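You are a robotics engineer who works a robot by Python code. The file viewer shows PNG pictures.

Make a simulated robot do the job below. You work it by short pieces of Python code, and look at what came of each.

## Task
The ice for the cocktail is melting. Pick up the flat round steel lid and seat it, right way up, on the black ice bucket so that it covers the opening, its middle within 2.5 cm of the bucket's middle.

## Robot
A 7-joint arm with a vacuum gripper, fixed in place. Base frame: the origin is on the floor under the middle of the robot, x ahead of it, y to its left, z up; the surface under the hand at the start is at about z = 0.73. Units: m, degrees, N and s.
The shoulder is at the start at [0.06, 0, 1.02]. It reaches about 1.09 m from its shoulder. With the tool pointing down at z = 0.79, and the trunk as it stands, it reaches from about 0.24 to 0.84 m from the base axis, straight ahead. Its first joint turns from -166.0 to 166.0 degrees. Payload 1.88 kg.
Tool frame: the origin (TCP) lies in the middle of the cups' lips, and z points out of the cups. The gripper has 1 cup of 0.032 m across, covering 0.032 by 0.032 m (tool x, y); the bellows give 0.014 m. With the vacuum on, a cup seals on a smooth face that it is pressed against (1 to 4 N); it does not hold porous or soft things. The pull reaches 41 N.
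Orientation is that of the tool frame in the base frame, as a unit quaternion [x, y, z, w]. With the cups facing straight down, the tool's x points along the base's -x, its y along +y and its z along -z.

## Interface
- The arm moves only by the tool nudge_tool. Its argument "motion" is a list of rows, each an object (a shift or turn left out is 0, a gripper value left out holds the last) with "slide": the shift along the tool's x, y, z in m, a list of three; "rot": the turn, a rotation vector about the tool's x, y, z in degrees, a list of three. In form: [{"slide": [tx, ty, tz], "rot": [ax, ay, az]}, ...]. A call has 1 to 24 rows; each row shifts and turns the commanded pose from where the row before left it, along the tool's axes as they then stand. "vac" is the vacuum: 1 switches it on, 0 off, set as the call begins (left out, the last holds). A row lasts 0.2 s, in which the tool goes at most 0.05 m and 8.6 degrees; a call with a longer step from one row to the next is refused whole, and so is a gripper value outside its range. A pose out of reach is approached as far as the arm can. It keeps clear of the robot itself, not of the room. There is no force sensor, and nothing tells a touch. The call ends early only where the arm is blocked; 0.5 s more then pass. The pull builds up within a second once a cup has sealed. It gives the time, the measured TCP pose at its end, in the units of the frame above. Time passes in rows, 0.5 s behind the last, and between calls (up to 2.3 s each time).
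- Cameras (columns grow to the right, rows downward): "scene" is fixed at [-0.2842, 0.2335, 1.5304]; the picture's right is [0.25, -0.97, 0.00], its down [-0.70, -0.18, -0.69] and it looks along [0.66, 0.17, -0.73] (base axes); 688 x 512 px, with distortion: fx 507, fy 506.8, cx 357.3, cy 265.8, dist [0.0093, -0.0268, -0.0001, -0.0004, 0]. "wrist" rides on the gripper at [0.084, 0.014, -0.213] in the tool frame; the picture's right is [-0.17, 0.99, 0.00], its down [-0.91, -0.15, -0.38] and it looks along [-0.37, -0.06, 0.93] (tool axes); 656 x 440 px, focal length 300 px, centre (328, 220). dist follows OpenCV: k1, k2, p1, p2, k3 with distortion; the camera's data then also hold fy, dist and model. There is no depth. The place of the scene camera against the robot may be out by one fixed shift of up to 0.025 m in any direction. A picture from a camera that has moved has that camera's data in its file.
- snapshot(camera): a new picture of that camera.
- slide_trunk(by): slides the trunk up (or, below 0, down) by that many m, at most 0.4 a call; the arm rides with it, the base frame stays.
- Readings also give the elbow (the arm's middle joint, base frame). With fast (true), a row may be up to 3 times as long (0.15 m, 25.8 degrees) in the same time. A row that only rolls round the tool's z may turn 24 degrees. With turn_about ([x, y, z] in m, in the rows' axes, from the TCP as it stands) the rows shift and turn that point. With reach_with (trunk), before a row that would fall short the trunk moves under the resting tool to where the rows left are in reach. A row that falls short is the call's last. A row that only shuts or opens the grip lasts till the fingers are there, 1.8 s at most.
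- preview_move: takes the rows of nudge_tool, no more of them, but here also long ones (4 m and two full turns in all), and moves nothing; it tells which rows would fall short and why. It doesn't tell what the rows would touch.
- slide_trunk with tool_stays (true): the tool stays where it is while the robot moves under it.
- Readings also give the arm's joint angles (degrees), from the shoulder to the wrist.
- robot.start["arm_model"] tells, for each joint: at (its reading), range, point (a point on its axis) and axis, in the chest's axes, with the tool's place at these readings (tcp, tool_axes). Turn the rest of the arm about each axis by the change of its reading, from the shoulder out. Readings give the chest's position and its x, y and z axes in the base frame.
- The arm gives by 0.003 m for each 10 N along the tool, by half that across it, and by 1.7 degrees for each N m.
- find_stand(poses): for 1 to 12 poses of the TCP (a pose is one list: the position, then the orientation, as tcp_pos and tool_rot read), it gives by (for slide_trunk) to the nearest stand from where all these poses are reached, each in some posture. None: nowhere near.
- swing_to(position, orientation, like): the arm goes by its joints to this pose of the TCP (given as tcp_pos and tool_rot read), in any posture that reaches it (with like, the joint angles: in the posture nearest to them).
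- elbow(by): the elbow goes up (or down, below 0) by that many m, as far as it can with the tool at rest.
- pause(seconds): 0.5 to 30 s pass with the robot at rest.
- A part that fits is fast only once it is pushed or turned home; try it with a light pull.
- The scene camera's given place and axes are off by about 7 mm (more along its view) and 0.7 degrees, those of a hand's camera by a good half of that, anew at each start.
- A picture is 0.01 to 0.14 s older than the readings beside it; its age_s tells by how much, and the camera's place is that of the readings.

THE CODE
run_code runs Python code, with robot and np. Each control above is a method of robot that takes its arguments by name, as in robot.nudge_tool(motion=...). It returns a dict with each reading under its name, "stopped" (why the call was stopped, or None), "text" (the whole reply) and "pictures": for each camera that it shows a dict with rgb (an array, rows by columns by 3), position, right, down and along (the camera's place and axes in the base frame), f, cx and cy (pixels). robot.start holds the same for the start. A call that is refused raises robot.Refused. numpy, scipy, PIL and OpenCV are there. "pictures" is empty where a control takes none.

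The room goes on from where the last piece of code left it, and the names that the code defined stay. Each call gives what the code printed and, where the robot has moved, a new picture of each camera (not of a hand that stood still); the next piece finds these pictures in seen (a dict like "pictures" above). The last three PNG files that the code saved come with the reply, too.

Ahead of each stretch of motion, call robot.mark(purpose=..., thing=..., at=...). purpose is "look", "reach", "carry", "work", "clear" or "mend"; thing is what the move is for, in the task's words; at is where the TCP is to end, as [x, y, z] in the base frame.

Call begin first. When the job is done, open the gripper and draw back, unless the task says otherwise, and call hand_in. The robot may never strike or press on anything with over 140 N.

Request:
begin()

```text
The code runs in /workdir/runs/start0.
t: 0.0
tcp_pos: [-0.0518, 0.3887, 1.1938]
tool_rot: [0.0, 1.0, -0.001, 0.0]
joint angles: [-106.0, -2.7, 2.0, 84.1, -40.4, 119.1, 65.6]
elbow: [0.0494, 0.0267, 1.4167]
trunk travel left (down, up): [-0.463, 0.127]
chest position: [-0.0007, 0.0002, 1.0188]
chest axes: [[1.0, -0.0004, 0.0006], [0.0004, 1.0, -0.0009], [-0.0006, 0.0009, 1.0]]
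at 0 s; pictures: scene, wrist
```

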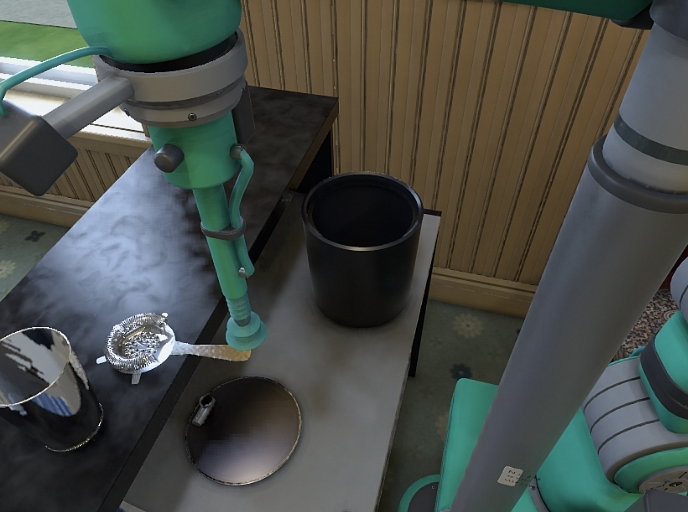

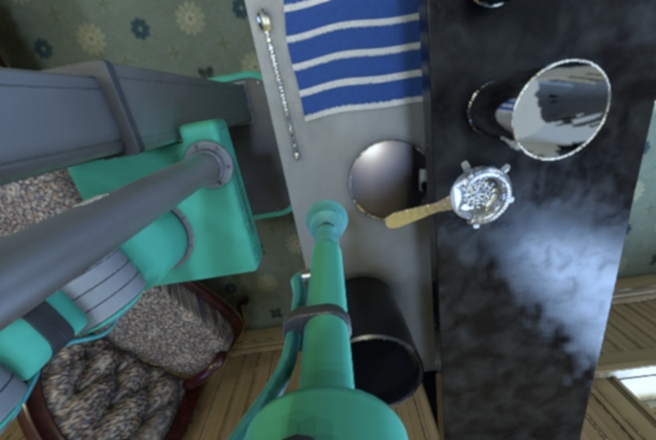

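```python
from PIL import Image
import cv2, json
S=robot.start
for k,v in S.items():
    if k!='pictures': print(k, v)
for c,p in S['pictures'].items():
    print(c,{k:v for k,v in p.items() if k!='rgb'})
sc=S['pictures']['scene']; wr=S['pictures']['wrist']
def crop(p,box,s,name):
    im=Image.fromarray(p['rgb']).crop(box); im=im.resize((im.width*s,im.height*s),Image.BICUBIC); im.save(name)
crop(sc,(90,290,330,500),5,'a.png')
crop(sc,(280,150,450,340),5,'b.png')
crop(wr,(320,110,540,420),4,'c.png')
```

```text
stopped None
text t: 0.0
tcp_pos: [-0.0518, 0.3887, 1.1938]
tool_rot: [0.0, 1.0, -0.001, 0.0]
joint angles: [-106.0, -2.7, 2.0, 84.1, -40.4, 119.1, 65.6]
elbow: [0.0494, 0.0267, 1.4167]
trunk travel left (down, up): [-0.463, 0.127]
chest position: [-0.0007, 0.0002, 1.0188]
chest axes: [[1.0, -0.0004, 0.0006], [0.0004, 1.0, -0.0009], [-0.0006, 0.0009, 1.0]]
t 0.0
tcp_pos [-0.0518, 0.3887, 1.1938]
tool_rot [0.0, 1.0, -0.001, 0.0]
joint angles [-106.0, -2.7, 2.0, 84.1, -40.4, 119.1, 65.6]
elbow [0.0494, 0.0267, 1.4167]
trunk travel left (down, up) [-0.463, 0.127]
chest position [-0.0007, 0.0002, 1.0188]
chest axes [[1.0, -0.0004, 0.0006], [0.0004, 1.0, -0.0009], [-0.0006, 0.0009, 1.0]]
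arm_model {'at': [-105.95, -2.75, 2.04, 84.11, -40.38, 119.09, 65.59], 'range': [[-164.0, 164.0], [-84.0, 118.0], [-26.0, 95.0], [2.0, 147.0], [-164.0, 164.0], [-164.0, 164.0], [-172.0, 172.0]], 'point': [[0.0605, -0.0007, -0.1725], [0.0606, -0.0009, 0.0006], [0.0633, -0.0102, 0.1986], [0.0532, 0.0253, 0.3974], [0.0211, 0.1378, 0.4508], [-0.0499, 0.3861, 0.4809], [-0.05, 0.3862, 0.4109]], 'axis': [[-0.0006, 0.0009, -1.0], [-0.9615, -0.2748, 0.0003], [-0.9615, -0.2748, 0.0003], [-0.9615, -0.2748, 0.0003], [-0.273, 0.955, 0.1159], [-0.7888, 0.3589, -0.4991], [-0.0008, 0.0014, -1.0]], 'slides': [False, False, False, False, False, False, False], 'tcp': [-0.0501, 0.3866, 0.1749], 'tool_axes': [[-1.0, 0.0003, 0.0008], [0.0003, 1.0, 0.0014], [-0.0008, 0.0014, -1.0]]}
scene {'position': array([-0.2842,  0.2335,  1.5304]), 'right': array([ 0.2536, -0.9673,  0.    ]), 'down': array([-0.7042, -0.1846, -0.6855]), 'along': array([ 0.6631,  0.1739, -0.728 ]), 'f': 507.0, 'cx': 357.3, 'cy': 265.8, 'fy': 506.8, 'dist': array([ 0.0093, -0.0268, -0.0001, -0.0004,  0.    ]), 'model': 'radial', 'age_s': 0.071}
wrist {'position': array([-0.1362,  0.4036,  1.4066]), 'right': array([ 1.667e-01,  9.861e-01, -9.000e-04]), 'down': array([ 0.9143, -0.1542,  0.3744]), 'along': array([ 0.369 , -0.0633, -0.9272]), 'f': 299.9, 'cx': 328.0, 'cy': 220.0, 'age_s': 0.03}
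at 0 s; pictures: a.png, b.png, c.png
```

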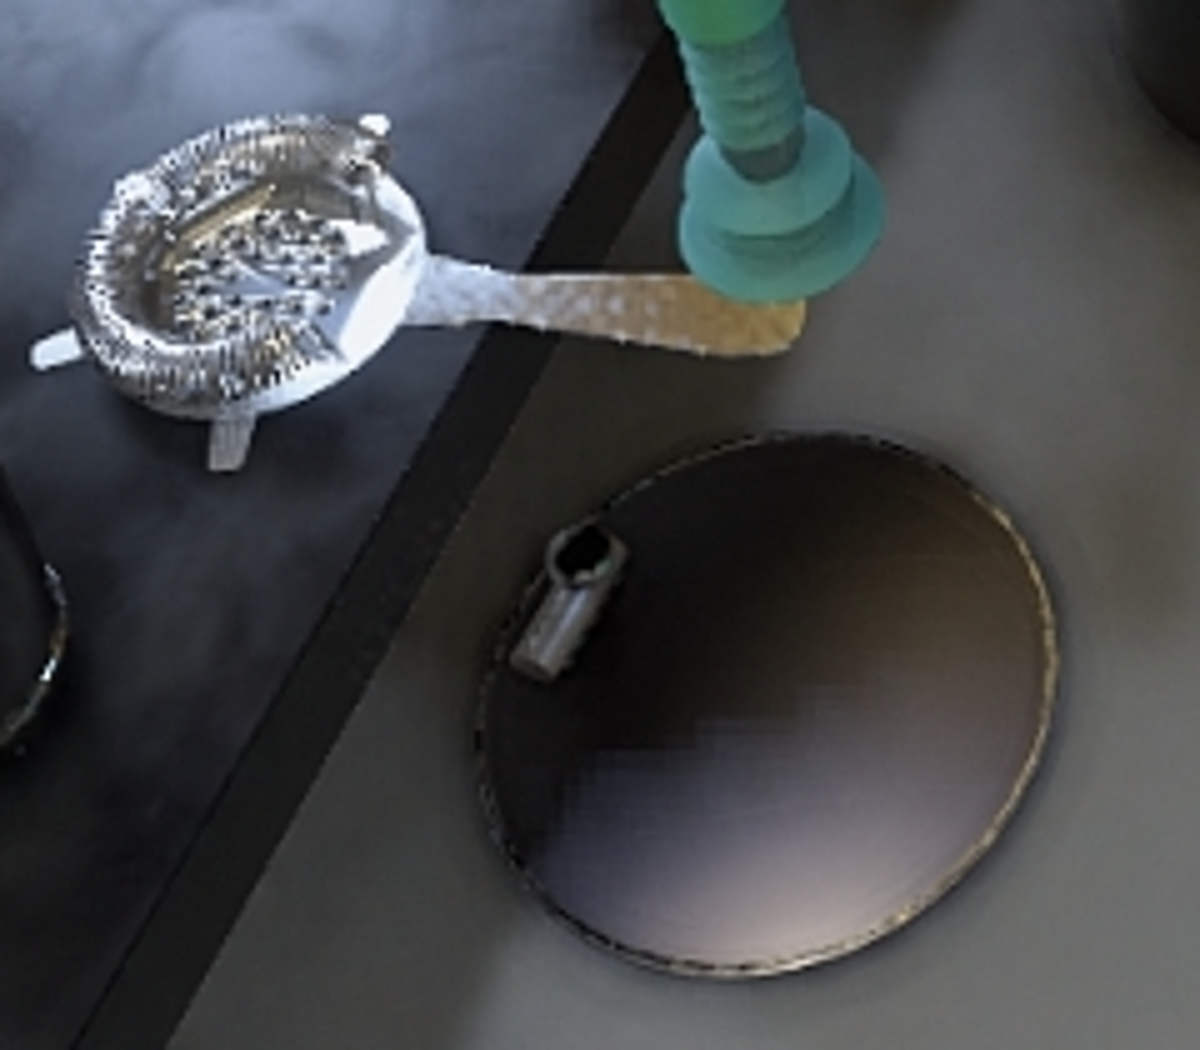

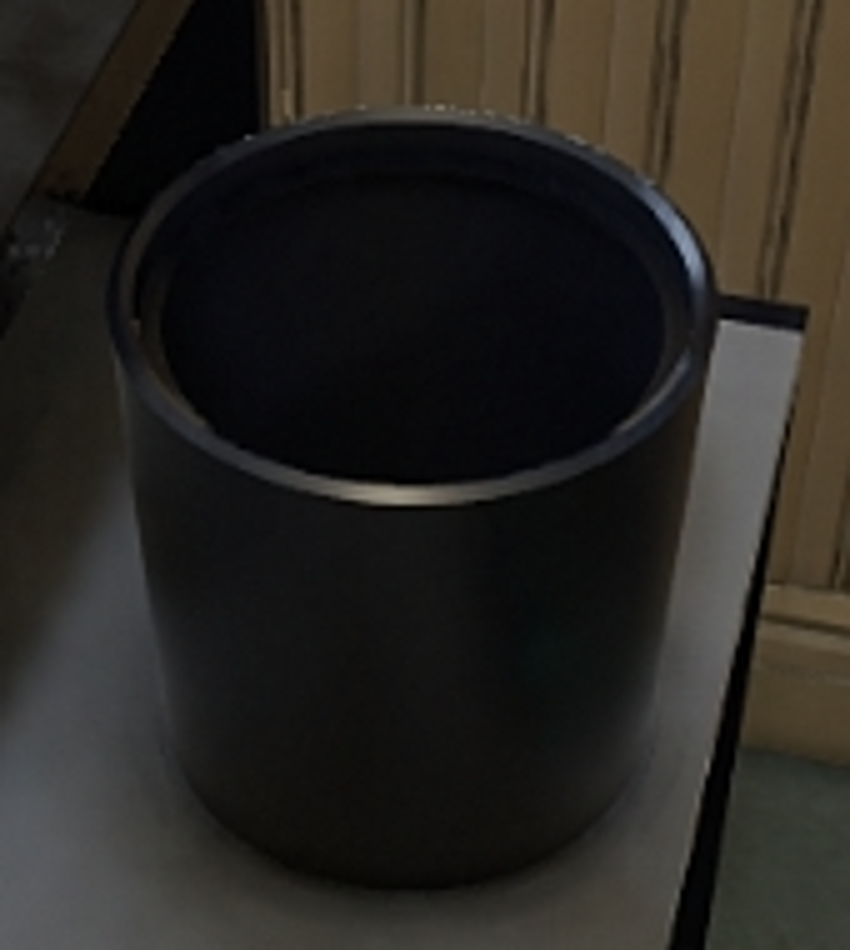

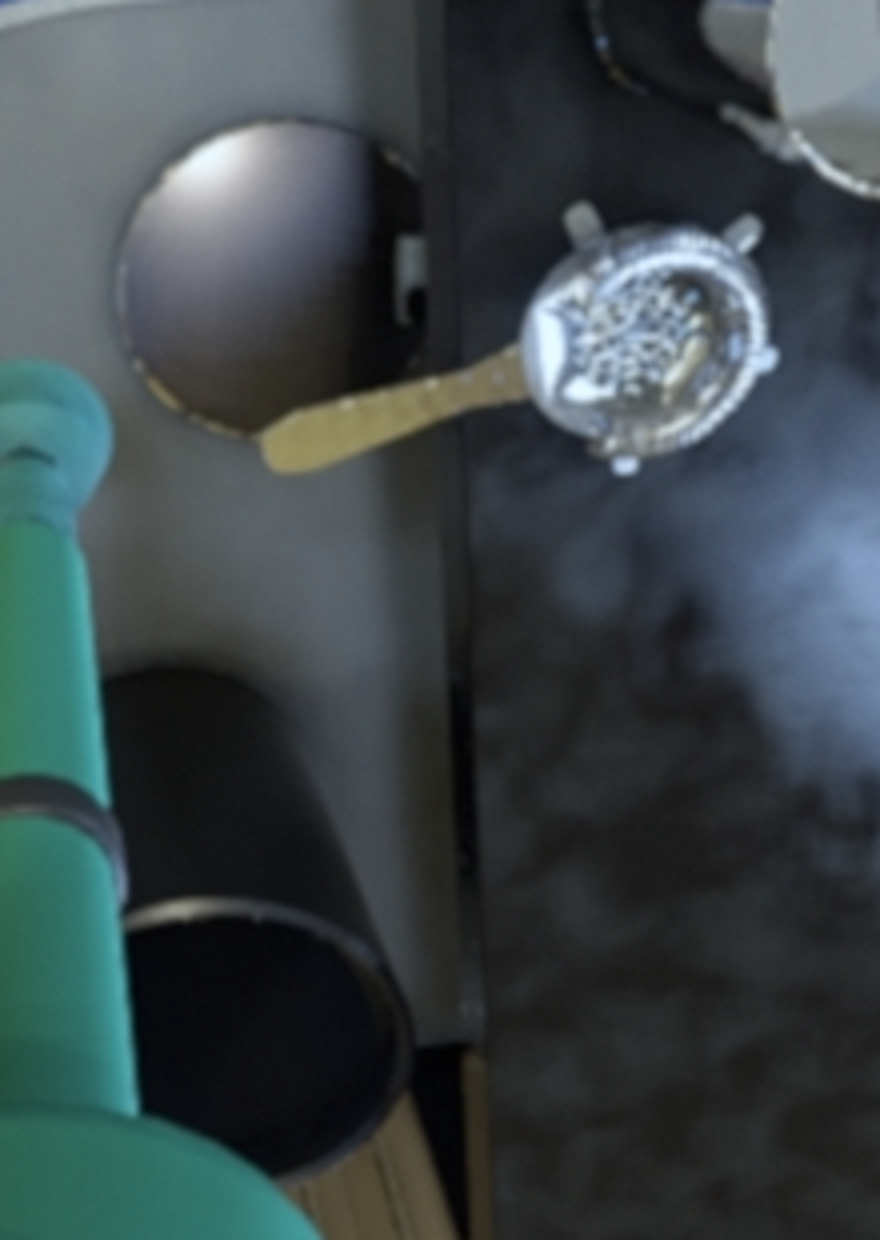

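```python
from scipy.optimize import least_squares
from scipy.spatial.transform import Rotation as Rot
def KD(p):
    K=np.array([[p['f'],0,p['cx']],[0,p.get('fy',p['f']),p['cy']],[0,0,1.]]); D=np.array(p.get('dist',np.zeros(5)),float); return K,D
def RM(p):
    R=np.array([p['right'],p['down'],p['along']],float); U,_,V=np.linalg.svd(R); return U@V
def ray(p,u,v):
    K,D=KD(p); x=cv2.undistortPoints(np.array([[[u,v]]],float),K,D)[0,0]
    d=RM(p).T@np.array([x[0],x[1],1]); return np.array(p['position'],float),d/np.linalg.norm(d)
def proj(p,X):
    K,D=KD(p); X=np.atleast_2d(X); Y=(X-p['position'])@RM(p).T
    return cv2.projectPoints(Y,np.zeros(3),np.zeros(3),K,D)[0][:,0]
def onz(p,u,v,z):
    o,d=ray(p,u,v); return o+d*(z-o[2])/d[2]
def tri(*obs):
    A=np.zeros((3,3));b=np.zeros(3);rs=[]
    for p,u,v in obs:
        o,d=ray(p,u,v);M=np.eye(3)-np.outer(d,d);A+=M;b+=M@o;rs.append((M,o))
    X=np.linalg.solve(A,b); return X.round(4),[round(np.linalg.norm(M@(X-o)),4) for M,o in rs]
def A(x,y): return (90+(x+.5)/5-.5,290+(y+.5)/5-.5)
def B(x,y): return (280+(x+.5)/5-.5,150+(y+.5)/5-.5)
def C(x,y): return (320+(x+.5)/4-.5,110+(y+.5)/4-.5)
print('tcp in scene',proj(sc,S['tcp_pos']),'seen',A(782,222))
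print('tcp in wrist',proj(wr,S['tcp_pos']))
print('handle tip',tri((sc,*A(803,328)),(wr,*C(265,452))))
print('prong1',tri((sc,*A(226,468)),(wr,*C(577,207))))
print('prong2',tri((sc,*A(35,357)),(wr,*C(753,220))))
print('prong3',tri((sc,*A(374,122)),(wr,*C(625,468))))
print('knob',tri((sc,*A(585,550)),(wr,*C(418,305))))
def circ(P):
    P=np.array(P)[:,:2];M=np.c_[2*P,np.ones(len(P))];s=np.linalg.lstsq(M,(P**2).sum(1),rcond=None)[0];c=s[:2];r=np.sqrt(s[2]+c@c);return c.round(4),round(r,4),np.std(np.linalg.norm(P-c,axis=1)).round(4)
lid_s=[A(*q) for q in [(800,433),(700,455),(620,497),(490,670),(480,760),(515,860),(600,940),(720,972),(830,955),(930,900),(1010,810),(1052,660),(1030,560),(980,495),(900,450)]]
lid_w=[C(*q) for q in [(280,120),(200,143),(140,205),(118,285),(135,365),(185,415),(245,437),(360,137),(410,170)]]
for z in [0.72,0.73,0.74,0.75,0.76]:
    print(z,circ([onz(sc,*q,z) for q in lid_s]),circ([onz(wr,*q,z) for q in lid_w]))
b_s=[B(*q) for q in [(410,107),(300,120),(200,168),(130,235),(108,305),(130,385),(200,450),(300,492),(410,505),(520,492),(620,447),(695,375),(718,300),(695,230),(630,168),(530,122)]]
b_w=[C(*q) for q in [(130,910),(210,897),(300,912),(370,955),(410,1020),(408,1080),(365,1140),(290,1183)]]
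for z in [0.86,0.88,0.90,0.92,0.94]:
    print(z,circ([onz(sc,*q,z) for q in b_s]),circ([onz(wr,*q,z) for q in b_w]))
```

```text
tcp in scene [[248.75082595 311.53505479]] seen (246.0, 334.0)
tcp in wrist [[327.44645695 219.7292334 ]]
handle tip (array([0.0598, 0.4696, 0.9446]), [np.float64(0.0086), np.float64(0.0086)])
prong1 (array([-0.0144,  0.6062,  0.9275]), [np.float64(0.0071), np.float64(0.0071)])
prong2 (array([0.0044, 0.6787, 0.9234]), [np.float64(0.0071), np.float64(0.0071)])
prong3 (array([0.0928, 0.6174, 0.9449]), [np.float64(0.0081), np.float64(0.0081)])
knob (array([0.0852, 0.6014, 0.7112]), [np.float64(0.0079), np.float64(0.0079)])
0.72 (array([0.045 , 0.5183]), np.float64(0.0955), np.float64(0.0005)) (array([0.0645, 0.5151]), np.float64(0.0957), np.float64(0.0008))
0.73 (array([0.0409, 0.5148]), np.float64(0.0944), np.float64(0.0005)) (array([0.0615, 0.5135]), np.float64(0.0943), np.float64(0.0008))
0.74 (array([0.0369, 0.5113]), np.float64(0.0932), np.float64(0.0004)) (array([0.0586, 0.5119]), np.float64(0.0929), np.float64(0.0008))
0.75 (array([0.0328, 0.5078]), np.float64(0.092), np.float64(0.0004)) (array([0.0557, 0.5103]), np.float64(0.0915), np.float64(0.0008))
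0.76 (array([0.0287, 0.5042]), np.float64(0.0908), np.float64(0.0004)) (array([0.0528, 0.5086]), np.float64(0.0901), np.float64(0.0008))
0.86 (array([0.4865, 0.4256]), np.float64(0.1236), np.float64(0.0011)) (array([0.5063, 0.402 ]), np.float64(0.1277), np.float64(0.001))
0.88 (array([0.4635, 0.4199]), np.float64(0.12), np.float64(0.0011)) (array([0.4828, 0.402 ]), np.float64(0.123), np.float64(0.001))
0.9 (array([0.4405, 0.4142]), np.float64(0.1163), np.float64(0.0011)) (array([0.4593, 0.4021]), np.float64(0.1184), np.float64(0.001))
0.92 (array([0.4175, 0.4084]), np.float64(0.1126), np.float64(0.001)) (array([0.4358, 0.4022]), np.float64(0.1137), np.float64(0.0009))
0.94 (array([0.3945, 0.4027]), np.float64(0.1089), np.float64(0.001)) (array([0.4123, 0.4022]), np.float64(0.109), np.float64(0.0009))
at 0 s; pictures: none, as the robot has not moved
```

```python
crop(sc,(0,0,290,360),4,'a.png')
crop(sc,(210,280,280,360),14,'b.png')
def cropg(p,box,s,name,g=0.6):
    a=(255*(p['rgb']/255.)**g).astype(np.uint8)
    im=Image.fromarray(a).crop(box); im=im.resize((im.width*s,im.height*s),Image.BICUBIC); im.save(name)
cropg(wr,(0,0,656,440),2,'c.png')
```

```text
at 0 s; pictures: a.png, b.png, c.png
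```

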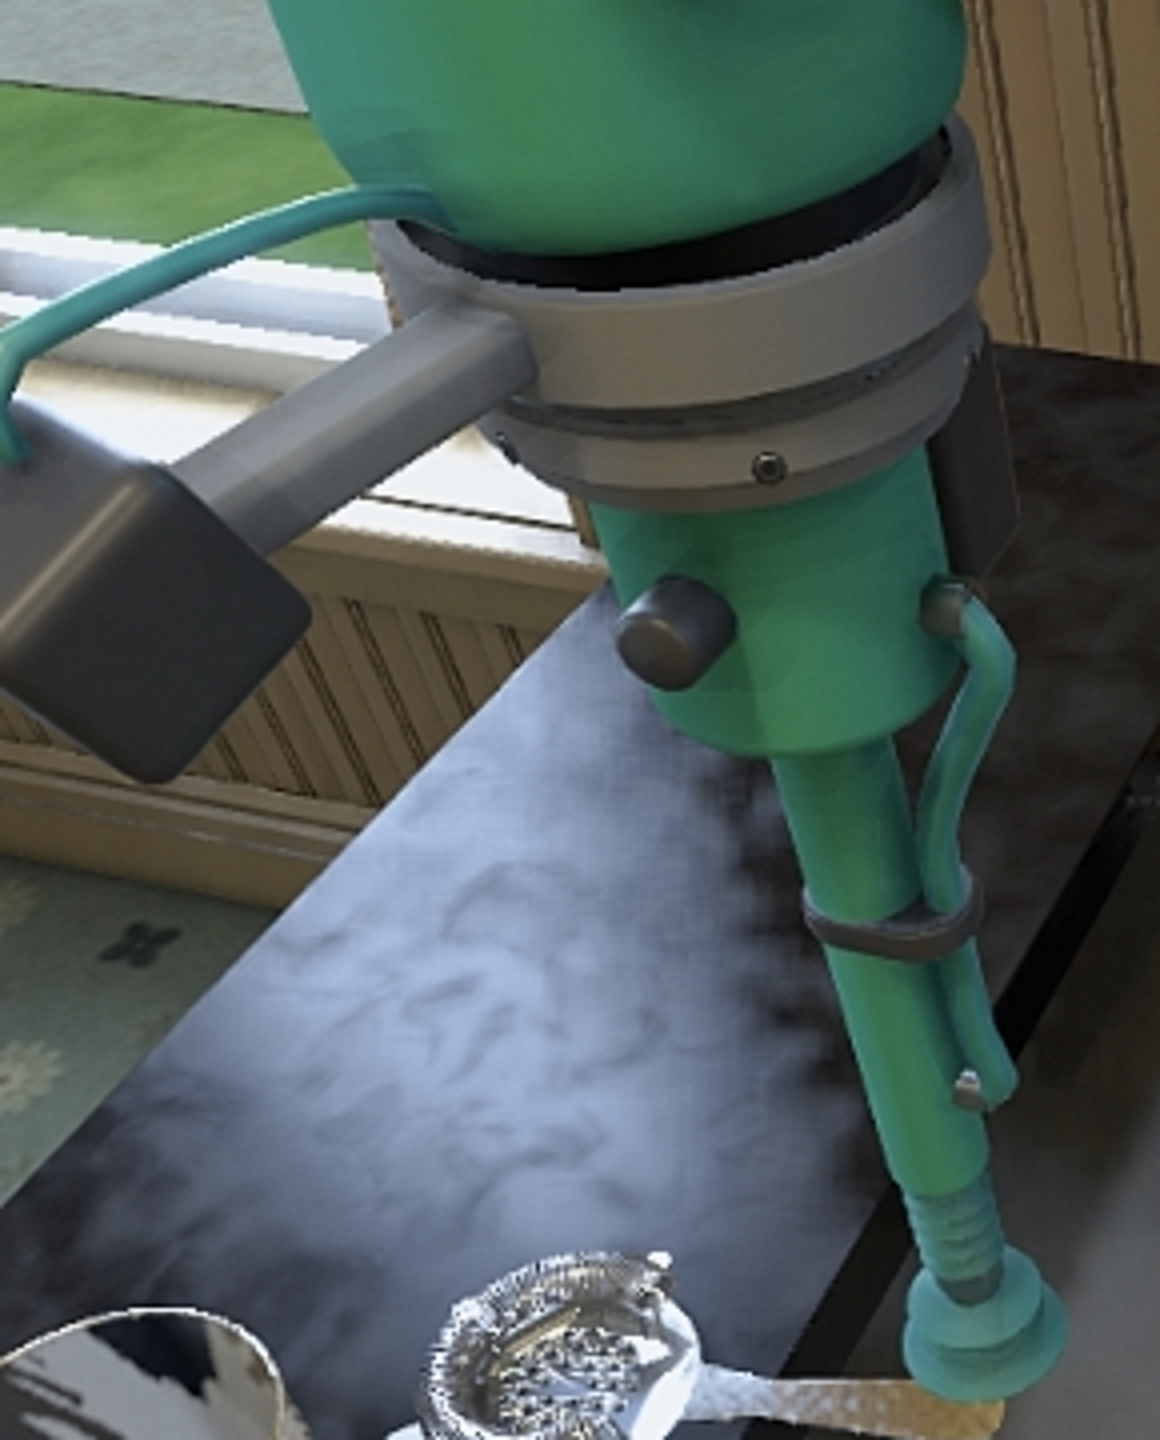

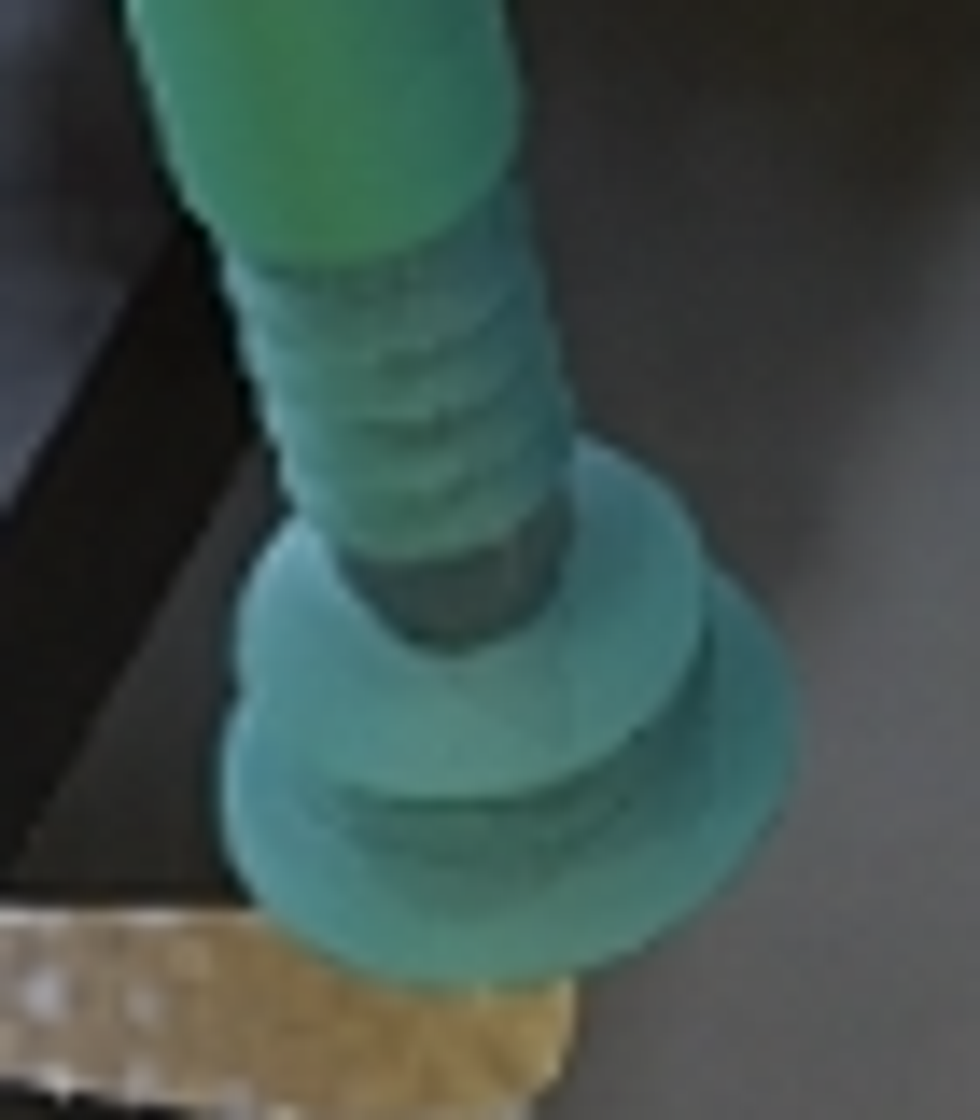

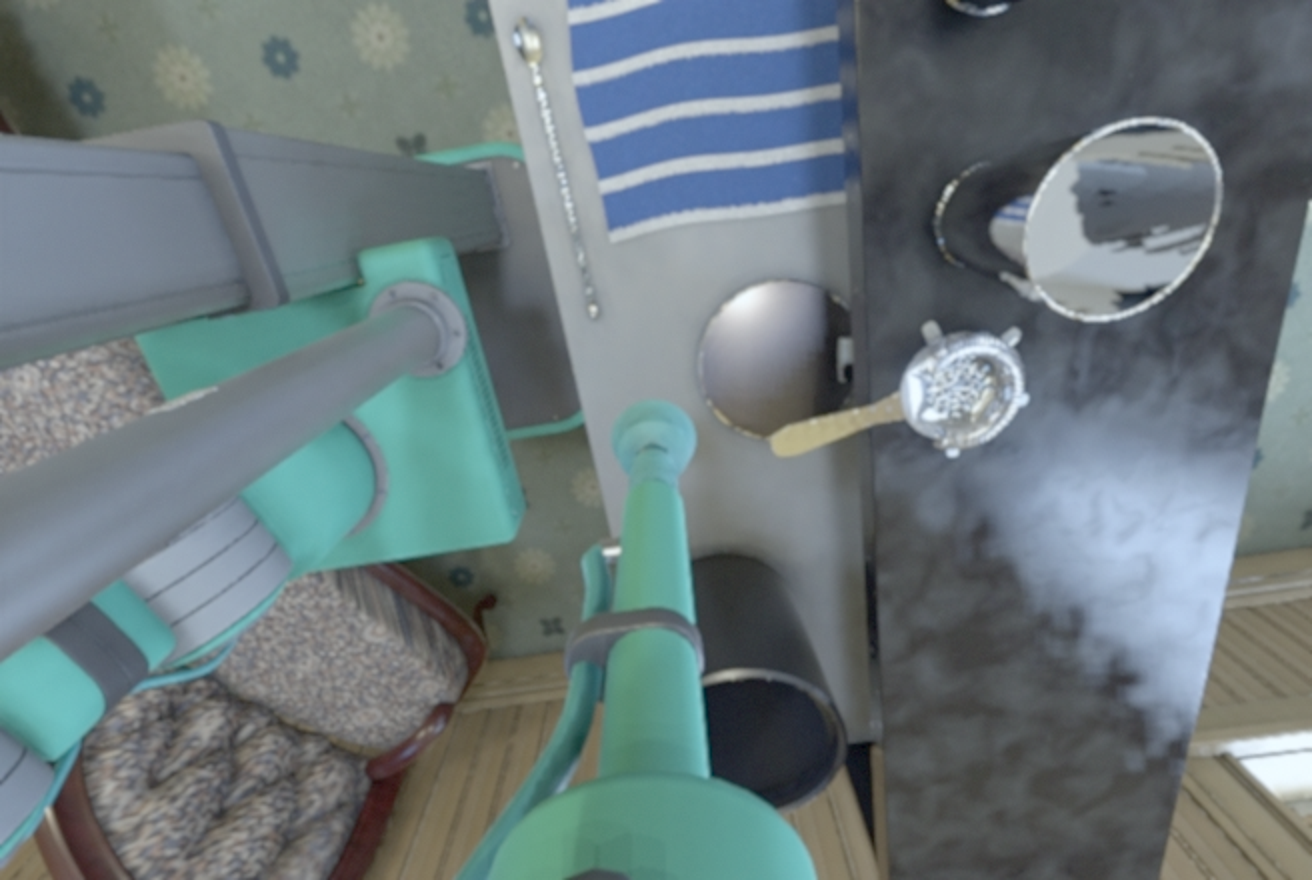

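```python
def adj(p,dp,dr):
    q=dict(p); R=RM(p)@Rot.from_rotvec(dr).as_matrix().T
    q['position']=np.array(p['position'])+dp; q['right'],q['down'],q['along']=R; return q
def Bb(x,y): return (210+(x+.5)/14-.5,280+(y+.5)/14-.5)
def C2(x,y): return ((x+.5)/2-.5,(y+.5)/2-.5)
cup_s=[Bb(*q) for q in [(225,760),(228,820),(270,905),(350,965),(460,992),(570,975),(680,915),(760,830),(797,730),(780,640),(730,580)]]
def cres(p,pts,c,r):
    # pixel residual to a level circle
    th=np.linspace(0,2*np.pi,721); P=proj(p,np.c_[c[0]+r*np.cos(th),c[1]+r*np.sin(th),np.full(721,c[2])])
    out=[]
    for q in np.array(pts):
        i=np.argmin(((P[:-1]-q)**2).sum(1)); t=P[i+1]-P[i]; t/=np.linalg.norm(t); e=q-P[i]; out.append(t[0]*e[1]-t[1]*e[0])
    return np.array(out)
def lres(p,pts,a,b):
    a=np.array(a)-p['position'];b=np.array(b)-p['position'];n=np.cross(a,b);n/=np.linalg.norm(n)
    return np.array([ray(p,*q)[1]@n*p['f'] for q in pts])
pts=[(A(803,328),C(265,452)),(A(226,468),C(577,207)),(A(35,357),C(753,220)),(A(374,122),C(625,468)),(A(585,550),C(418,305))]
bar_s=[A(75,1045),A(470,355),A(540,245),A(670,35)]
bar_w=[C2(860,10),C(455,120),C(467,500),C(480,1000),C2(885,870)]
cnt_s=[(379,508),(405,385),(428,275),(440,217)]
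cnt_w=[C2(492,5),C2(545,240),C2(583,410),C2(608,530)]
tcp0=np.array(S['tcp_pos'])
def model(x):
    s=adj(sc,x[0:3],x[3:6]); w=adj(wr,x[6:9],x[9:12]); return s,w
def res(x):
    s,w=model(x); r=[x[0:3]/0.015,x[3:6]/np.radians(.5),x[6:9]/0.003,x[9:12]/np.radians(.3)]
    r+=[cres(s,cup_s,tcp0+x[12:15],0.016)/0.7,x[12:15]/0.0015]
    r+=[cres(s,lid_s,x[15:18],x[18]),cres(w,lid_w,x[15:18],x[18]),[(x[17]-0.738)/0.012]]
    r+=[cres(s,b_s,x[19:22],x[22]),cres(w,b_w,x[19:22],x[22])]
    for i,(a,b) in enumerate(pts):
        X=x[23+3*i:26+3*i]; r+=[(proj(s,X)[0]-a)/1.2,(proj(w,X)[0]-b)/1.2]
    a=[-.2,x[38],x[40]];b=[.5,x[39],x[40]]; r+=[lres(s,bar_s,a,b),lres(w,bar_w,a,b)]
    r+=[(proj(w,tcp0+x[12:15])[0]-C2(654,438))/1.0]
    return np.concatenate(r)
x0=np.r_[np.zeros(15),.06,.513,.738,.094,.42,.40,.93,.11,np.concatenate([tri((sc,*a),(wr,*b))[0] for a,b in pts]),.57,.57,.93]
o=least_squares(res,x0,diff_step=None,x_scale=0.01); x=o.x
sd=np.sqrt(np.diag(np.linalg.inv(o.jac.T@o.jac)))
np.set_printoptions(precision=4,suppress=True,linewidth=150)
print(o.cost,len(o.fun))
for n,a,b in [('sc',0,6),('wr',6,12),('tcp',12,15),('lid',15,19),('bucket',19,23),('tip',23,26),('p1',26,29),('p2',29,32),('p3',32,35),('knob',35,38),('bar',38,41)]: print(n,x[a:b],sd[a:b])
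s1,w1=model(x); X1=x.copy()
print('counter edge',[onz(s1,*q,.73) for q in cnt_s],[onz(w1,*q,.73) for q in cnt_w])
print('bucket bottom near',onz(s1,*B(420,888),.73))
zt=x[25]
print('handle outline',[onz(s1,*A(*q),zt) for q in [(525,275),(690,275),(805,305),(795,345),(740,357),(560,332),(490,322)]])
print('handle outline w',[onz(w1,*C(*q),zt) for q in [(450,375),(350,397),(270,425),(265,460),(290,473),(370,450),(460,412)]])
```

```text
8.628796424986193 106
sc [ 0.0236  0.0103 -0.0047 -0.0036 -0.0001 -0.0016] [0.0027 0.0026 0.0035 0.005  0.0042 0.0059]
wr [ 0.0004 -0.0002  0.0006  0.0037  0.0011  0.0004] [0.0017 0.0017 0.0024 0.0043 0.004  0.0047]
tcp [-0.0003 -0.0001 -0.0002] [0.0014 0.0014 0.0014]
lid [0.0559 0.5135 0.7473 0.0917] [0.0042 0.0035 0.0097 0.0014]
bucket [0.3955 0.4044 0.9546 0.1052] [0.0135 0.0033 0.0118 0.0023]
tip [0.0528 0.4636 0.9785] [0.0054 0.0035 0.0099]
p1 [-0.0238  0.5792  0.9856] [0.0045 0.0063 0.0114]
p2 [-0.0107  0.6375  0.9911] [0.0056 0.0091 0.0138]
p3 [0.081  0.5986 0.9836] [0.0084 0.0083 0.0145]
knob [0.0734 0.583  0.7703] [0.0087 0.0084 0.0212]
bar [0.542  0.5366 0.9779] [0.0039 0.0047 0.0074]
counter edge [array([-0.0059,  0.2739,  0.73  ]), array([0.2061, 0.2756, 0.73  ]), array([0.4764, 0.2781, 0.73  ]), array([0.6677, 0.2803, 0.73  ])] [array([-0.3288,  0.2807,  0.73  ]), array([-0.1156,  0.2805,  0.73  ]), array([0.0795, 0.28  , 0.73  ]), array([0.2454, 0.2772, 0.73  ])]
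bucket bottom near [0.3094 0.3769 0.73  ]
handle outline [array([0.0491, 0.5393, 0.9785]), array([0.0599, 0.4982, 0.9785]), array([0.0589, 0.466 , 0.9785]), array([0.0471, 0.4637, 0.9785]), array([0.0403, 0.4757, 0.9785]), array([0.0356, 0.5227, 0.9785]), array([0.0338, 0.5412, 0.9785])]
handle outline w [array([0.0339, 0.5351, 0.9785]), array([0.0364, 0.4973, 0.9785]), array([0.0427, 0.4663, 0.9785]), array([0.0569, 0.463 , 0.9785]), array([0.064 , 0.4721, 0.9785]), array([0.0595, 0.5034, 0.9785]), array([0.0495, 0.5383, 0.9785])]
at 0 s; pictures: none, as the robot has not moved
```

```python
def A4(x,y): return ((x+.5)/4-.5,(y+.5)/4-.5)
rings={'ringtop':[(372,222),(420,255),(520,285),(620,293),(740,280),(850,240),(930,185),(955,140)],
 'ringbot':[(520,400),(640,410),(760,395),(870,355),(950,310),(988,255)],
 'flangebot':[(500,455),(560,490),(660,513),(760,510),(860,480),(930,435),(965,385)],
 'bodybot':[(660,715),(710,745),(780,757),(860,742),(930,705),(958,665)],
 'motorbot':[(345,175),(450,232),(560,253),(680,245),(800,207),(900,160),(955,105)],
 'stembot':[(893,1178),(925,1196),(965,1188),(988,1160)]}
for n,P in rings.items():
    P=[A4(*q) for q in P]
    o=least_squares(lambda y:cres(s1,P,tcp0+[0,0,y[0]],y[1]),[.2 if n!='stembot' else .05,.03],x_scale=.01)
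    print(n,o.x,np.abs(o.fun).max().round(1))
# silhouettes' distance from the tool's axis
def axd(p,u,v,c):
    o,d=ray(p,u,v); n=np.cross(d,[0,0,1.]); n/=np.linalg.norm(n); t=((c-o)[:2]@d[:2])/(d[:2]@d[:2]); return round((o-c)@n,4),round(o[2]+t*d[2]-c[2],3)
for q in [(270,0),(320,135),(965,10),(962,90),(370,225),(988,250),(590,505),(945,560),(1018,520),(1015,660),(772,760),(1018,1080)]: print(q,axd(s1,*A4(*q),tcp0))
print('bar underside',[ (z,onz(s1,*A(170,1045),z)) for z in (.95,.96)])
cropg(sc,(0,0,688,512),2,'c.png')
```

```text
ringtop [-30018.6723  70280.0571] 16.2
ringbot [-53024.3556 107640.3393] 17.7
flangebot [0.2029 0.0291] 1.0
bodybot [-1.27   -2.0006] 10.0
motorbot [-72653.4985 177930.6415] 18.4
stembot [0.0531 0.0088] 0.2
(270, 0) (np.float64(-0.0355), np.float64(0.255))
(320, 135) (np.float64(-0.0356), np.float64(0.241))
(965, 10) (np.float64(0.0356), np.float64(0.246))
(962, 90) (np.float64(0.0339), np.float64(0.237))
(370, 225) (np.float64(-0.0341), np.float64(0.231))
(988, 250) (np.float64(0.0339), np.float64(0.218))
(590, 505) (np.float64(-0.0212), np.float64(0.192))
(945, 560) (np.float64(0.0214), np.float64(0.174))
(1018, 520) (np.float64(0.0322), np.float64(0.18))
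(1015, 660) (np.float64(0.0285), np.float64(0.157))
(772, 760) (np.float64(-0.0085), np.float64(0.146))
(1018, 1080) (np.float64(0.0164), np.float64(0.069))
bar underside [(0.95, array([-0.1375,  0.5363,  0.95  ])), (0.96, array([-0.1396,  0.5312,  0.96  ]))]
at 0 s; pictures: c.png
```

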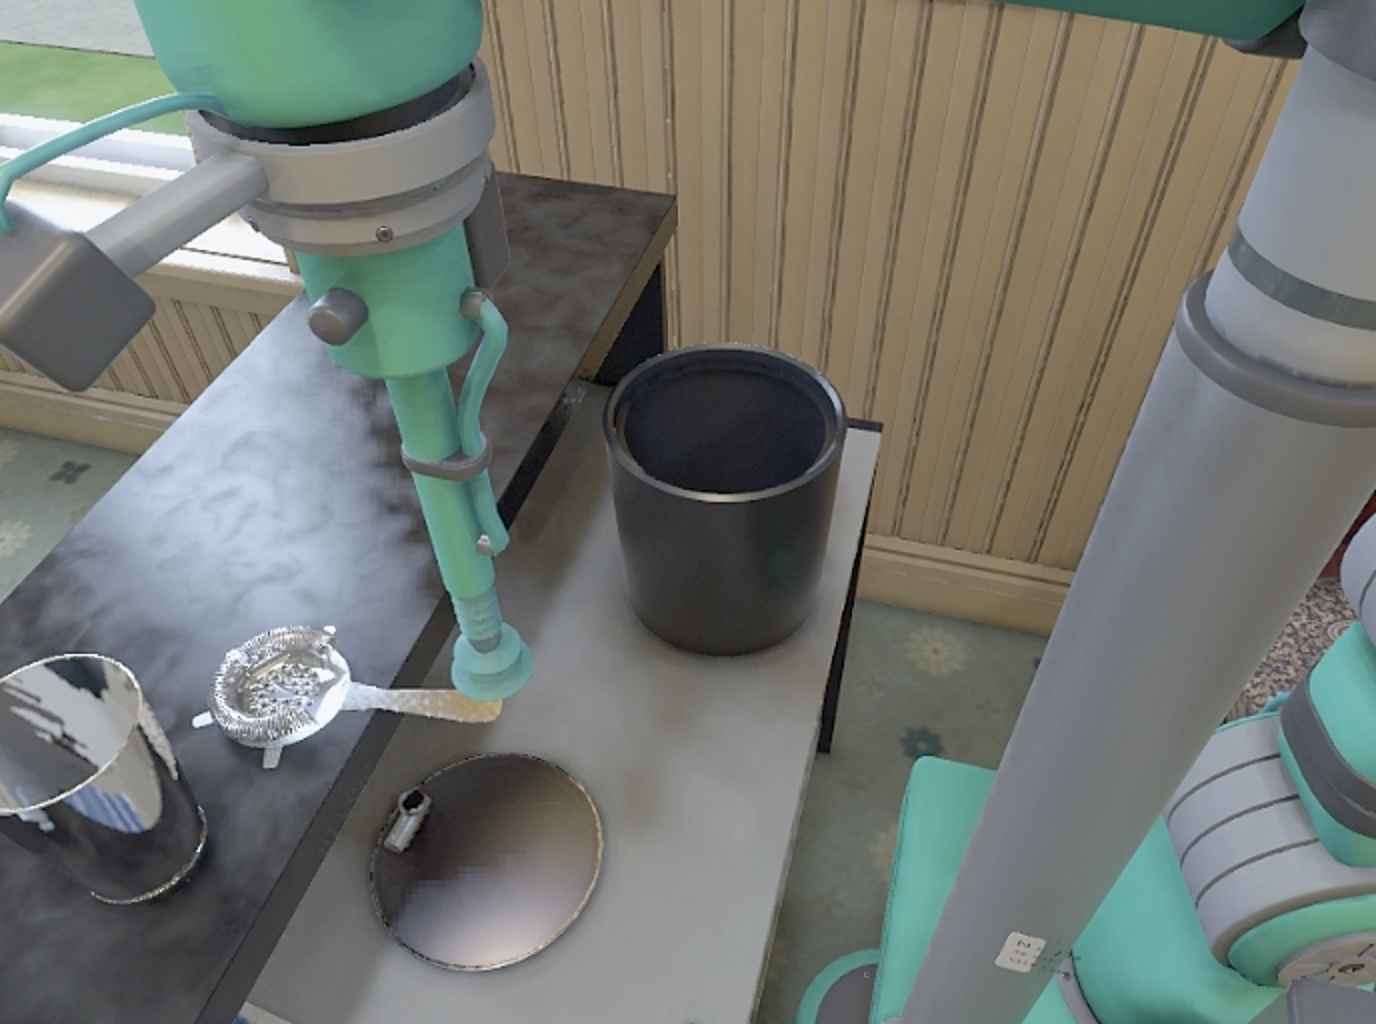

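```python
from scipy.spatial.transform import Slerp
from scipy.interpolate import CubicSpline, PchipInterpolator
R0=Rot.from_quat(S['tool_rot'])
Rdown=Rot.from_euler('z',90,degrees=True)*Rot.from_quat([0,1,0,0])
def lean(dirxy,deg,R=Rdown):
    d=np.array([dirxy[0],dirxy[1],0.]);d/=np.linalg.norm(d); return Rot.from_rotvec(np.cross([0,0,1.],d)*np.radians(deg))*R
def rows_from(poses):
    rows=[]
    for (p0,r0),(p1,r1) in zip(poses[:-1],poses[1:]):
        rows.append({'slide':[float(v) for v in r0.inv().apply(np.array(p1)-p0)],'rot':[float(v) for v in np.degrees((r0.inv()*r1).as_rotvec())]})
    return rows
def ease(n,a=0.25):
    t=(np.arange(n)+.5)/n; v=np.minimum(1,np.minimum(t,1-t)/a); v=np.sin(v*np.pi/2); s=np.r_[0,np.cumsum(v)]; return s/s[-1]
def line(p0,r0,p1,r1,n):
    sl=Slerp([0,1],Rot.concatenate([r0,r1])); return [(np.array(p0)+(np.array(p1)-p0)*s,sl(s)) for s in ease(n)]
def mx(rows): return max(np.linalg.norm(r['slide']) for r in rows),max(np.linalg.norm(r['rot']) for r in rows)
dl=np.array([.88,-.473]); Rg=lean(dl,8)
Pg=np.array([0.092,0.494,0.742])
P1=np.array([0.125,0.43,0.93])
path1=line(tcp0,R0,P1,Rg,15); rows1=rows_from(path1); print(mx(rows1))
print(robot.preview_move(motion=rows1+rows_from([(P1,Rg),(Pg,Rg)]))['text'])
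print(robot.find_stand(poses=[list(Pg)+list(Rg.as_quat()),[0.43,0.385,0.95]+list(Rdown.as_quat()),[0.19,0.34,1.02]+list(Rdown.as_quat())])['text'])
```

```text
(np.float64(0.026009454765486613), np.float64(7.333176888443125))
every row is in reach
by: 0.0
at 0 s; pictures: scene, wrist
```

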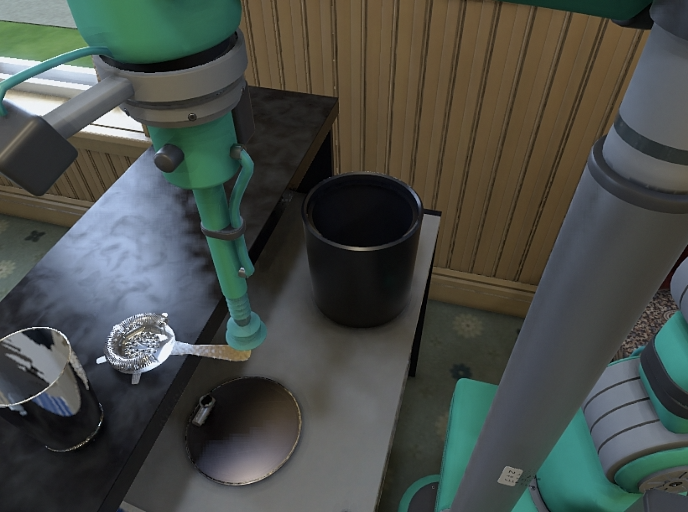

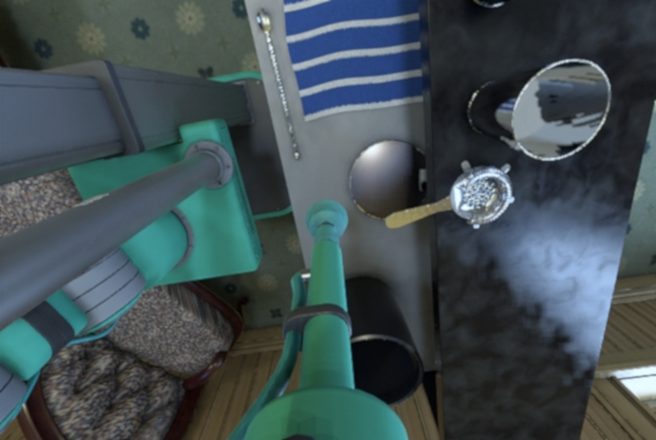

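```python
P1=np.array([0.125,0.44,0.93])
path1=line(tcp0,R0,P1,Rg,15); rows1=rows_from(path1)
robot.mark(purpose='reach',thing='steel lid',at=[float(v) for v in Pg])
r1=robot.nudge_tool(motion=rows1,vac=0); print(r1['text'])
print(Rg.as_quat())
```

```text
t: 4.1
tcp_pos: [0.1263, 0.4404, 0.931]
tool_rot: [0.706, -0.705, -0.066, 0.021]
joint angles: [-75.9, -2.7, 18.9, 104.7, -9.2, 67.5, -37.5]
elbow: [0.0784, 0.0813, 1.3982]
joints allow a turn about the tool's z of: [210.0, -130.0]
trunk travel left (down, up): [-0.463, 0.127]
chest position: [-0.0004, 0.0002, 1.0189]
chest axes: [[1.0, 0.0, 0.0003], [0.0, 1.0, -0.0009], [-0.0003, 0.0009, 1.0]]
[-0.7054  0.7054  0.0668 -0.0201]
at 4 s; pictures: scene, wrist
```

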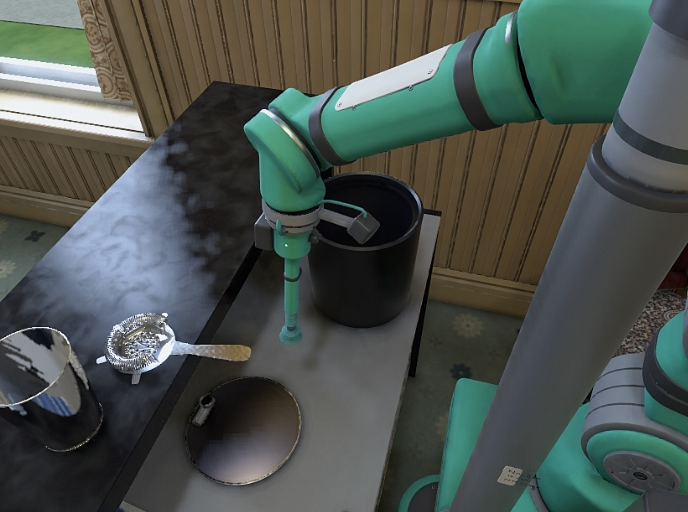

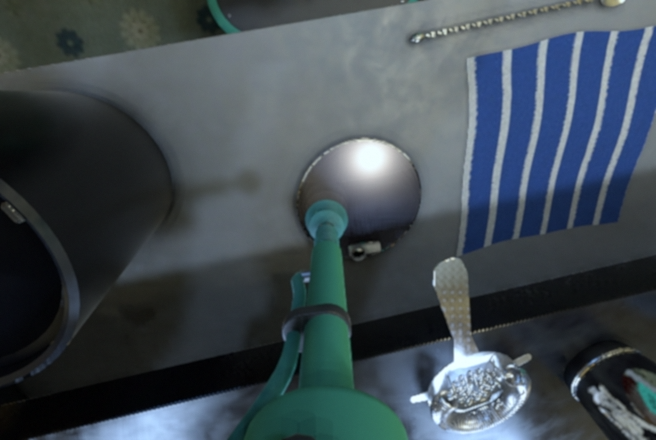

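```python
sc2=seen['scene']; wr2=seen['wrist']; print({k:v for k,v in wr2.items() if k!='rgb'})
cropg(wr2,(280,120,560,440),4,'a.png',.7)
cropg(wr2,(0,70,220,440),4,'b.png',.5)
cropg(sc2,(220,70,400,360),5,'c.png',.8)
```

```text
{'position': array([0.1371, 0.343 , 1.1382]), 'right': array([-0.9779,  0.1612,  0.1334]), 'down': array([0.2026, 0.8882, 0.4124]), 'along': array([-0.0519,  0.4303, -0.9011]), 'f': 299.9, 'cx': 328.0, 'cy': 220.0, 'age_s': 0.021}
at 4 s; pictures: a.png, b.png, c.png
```

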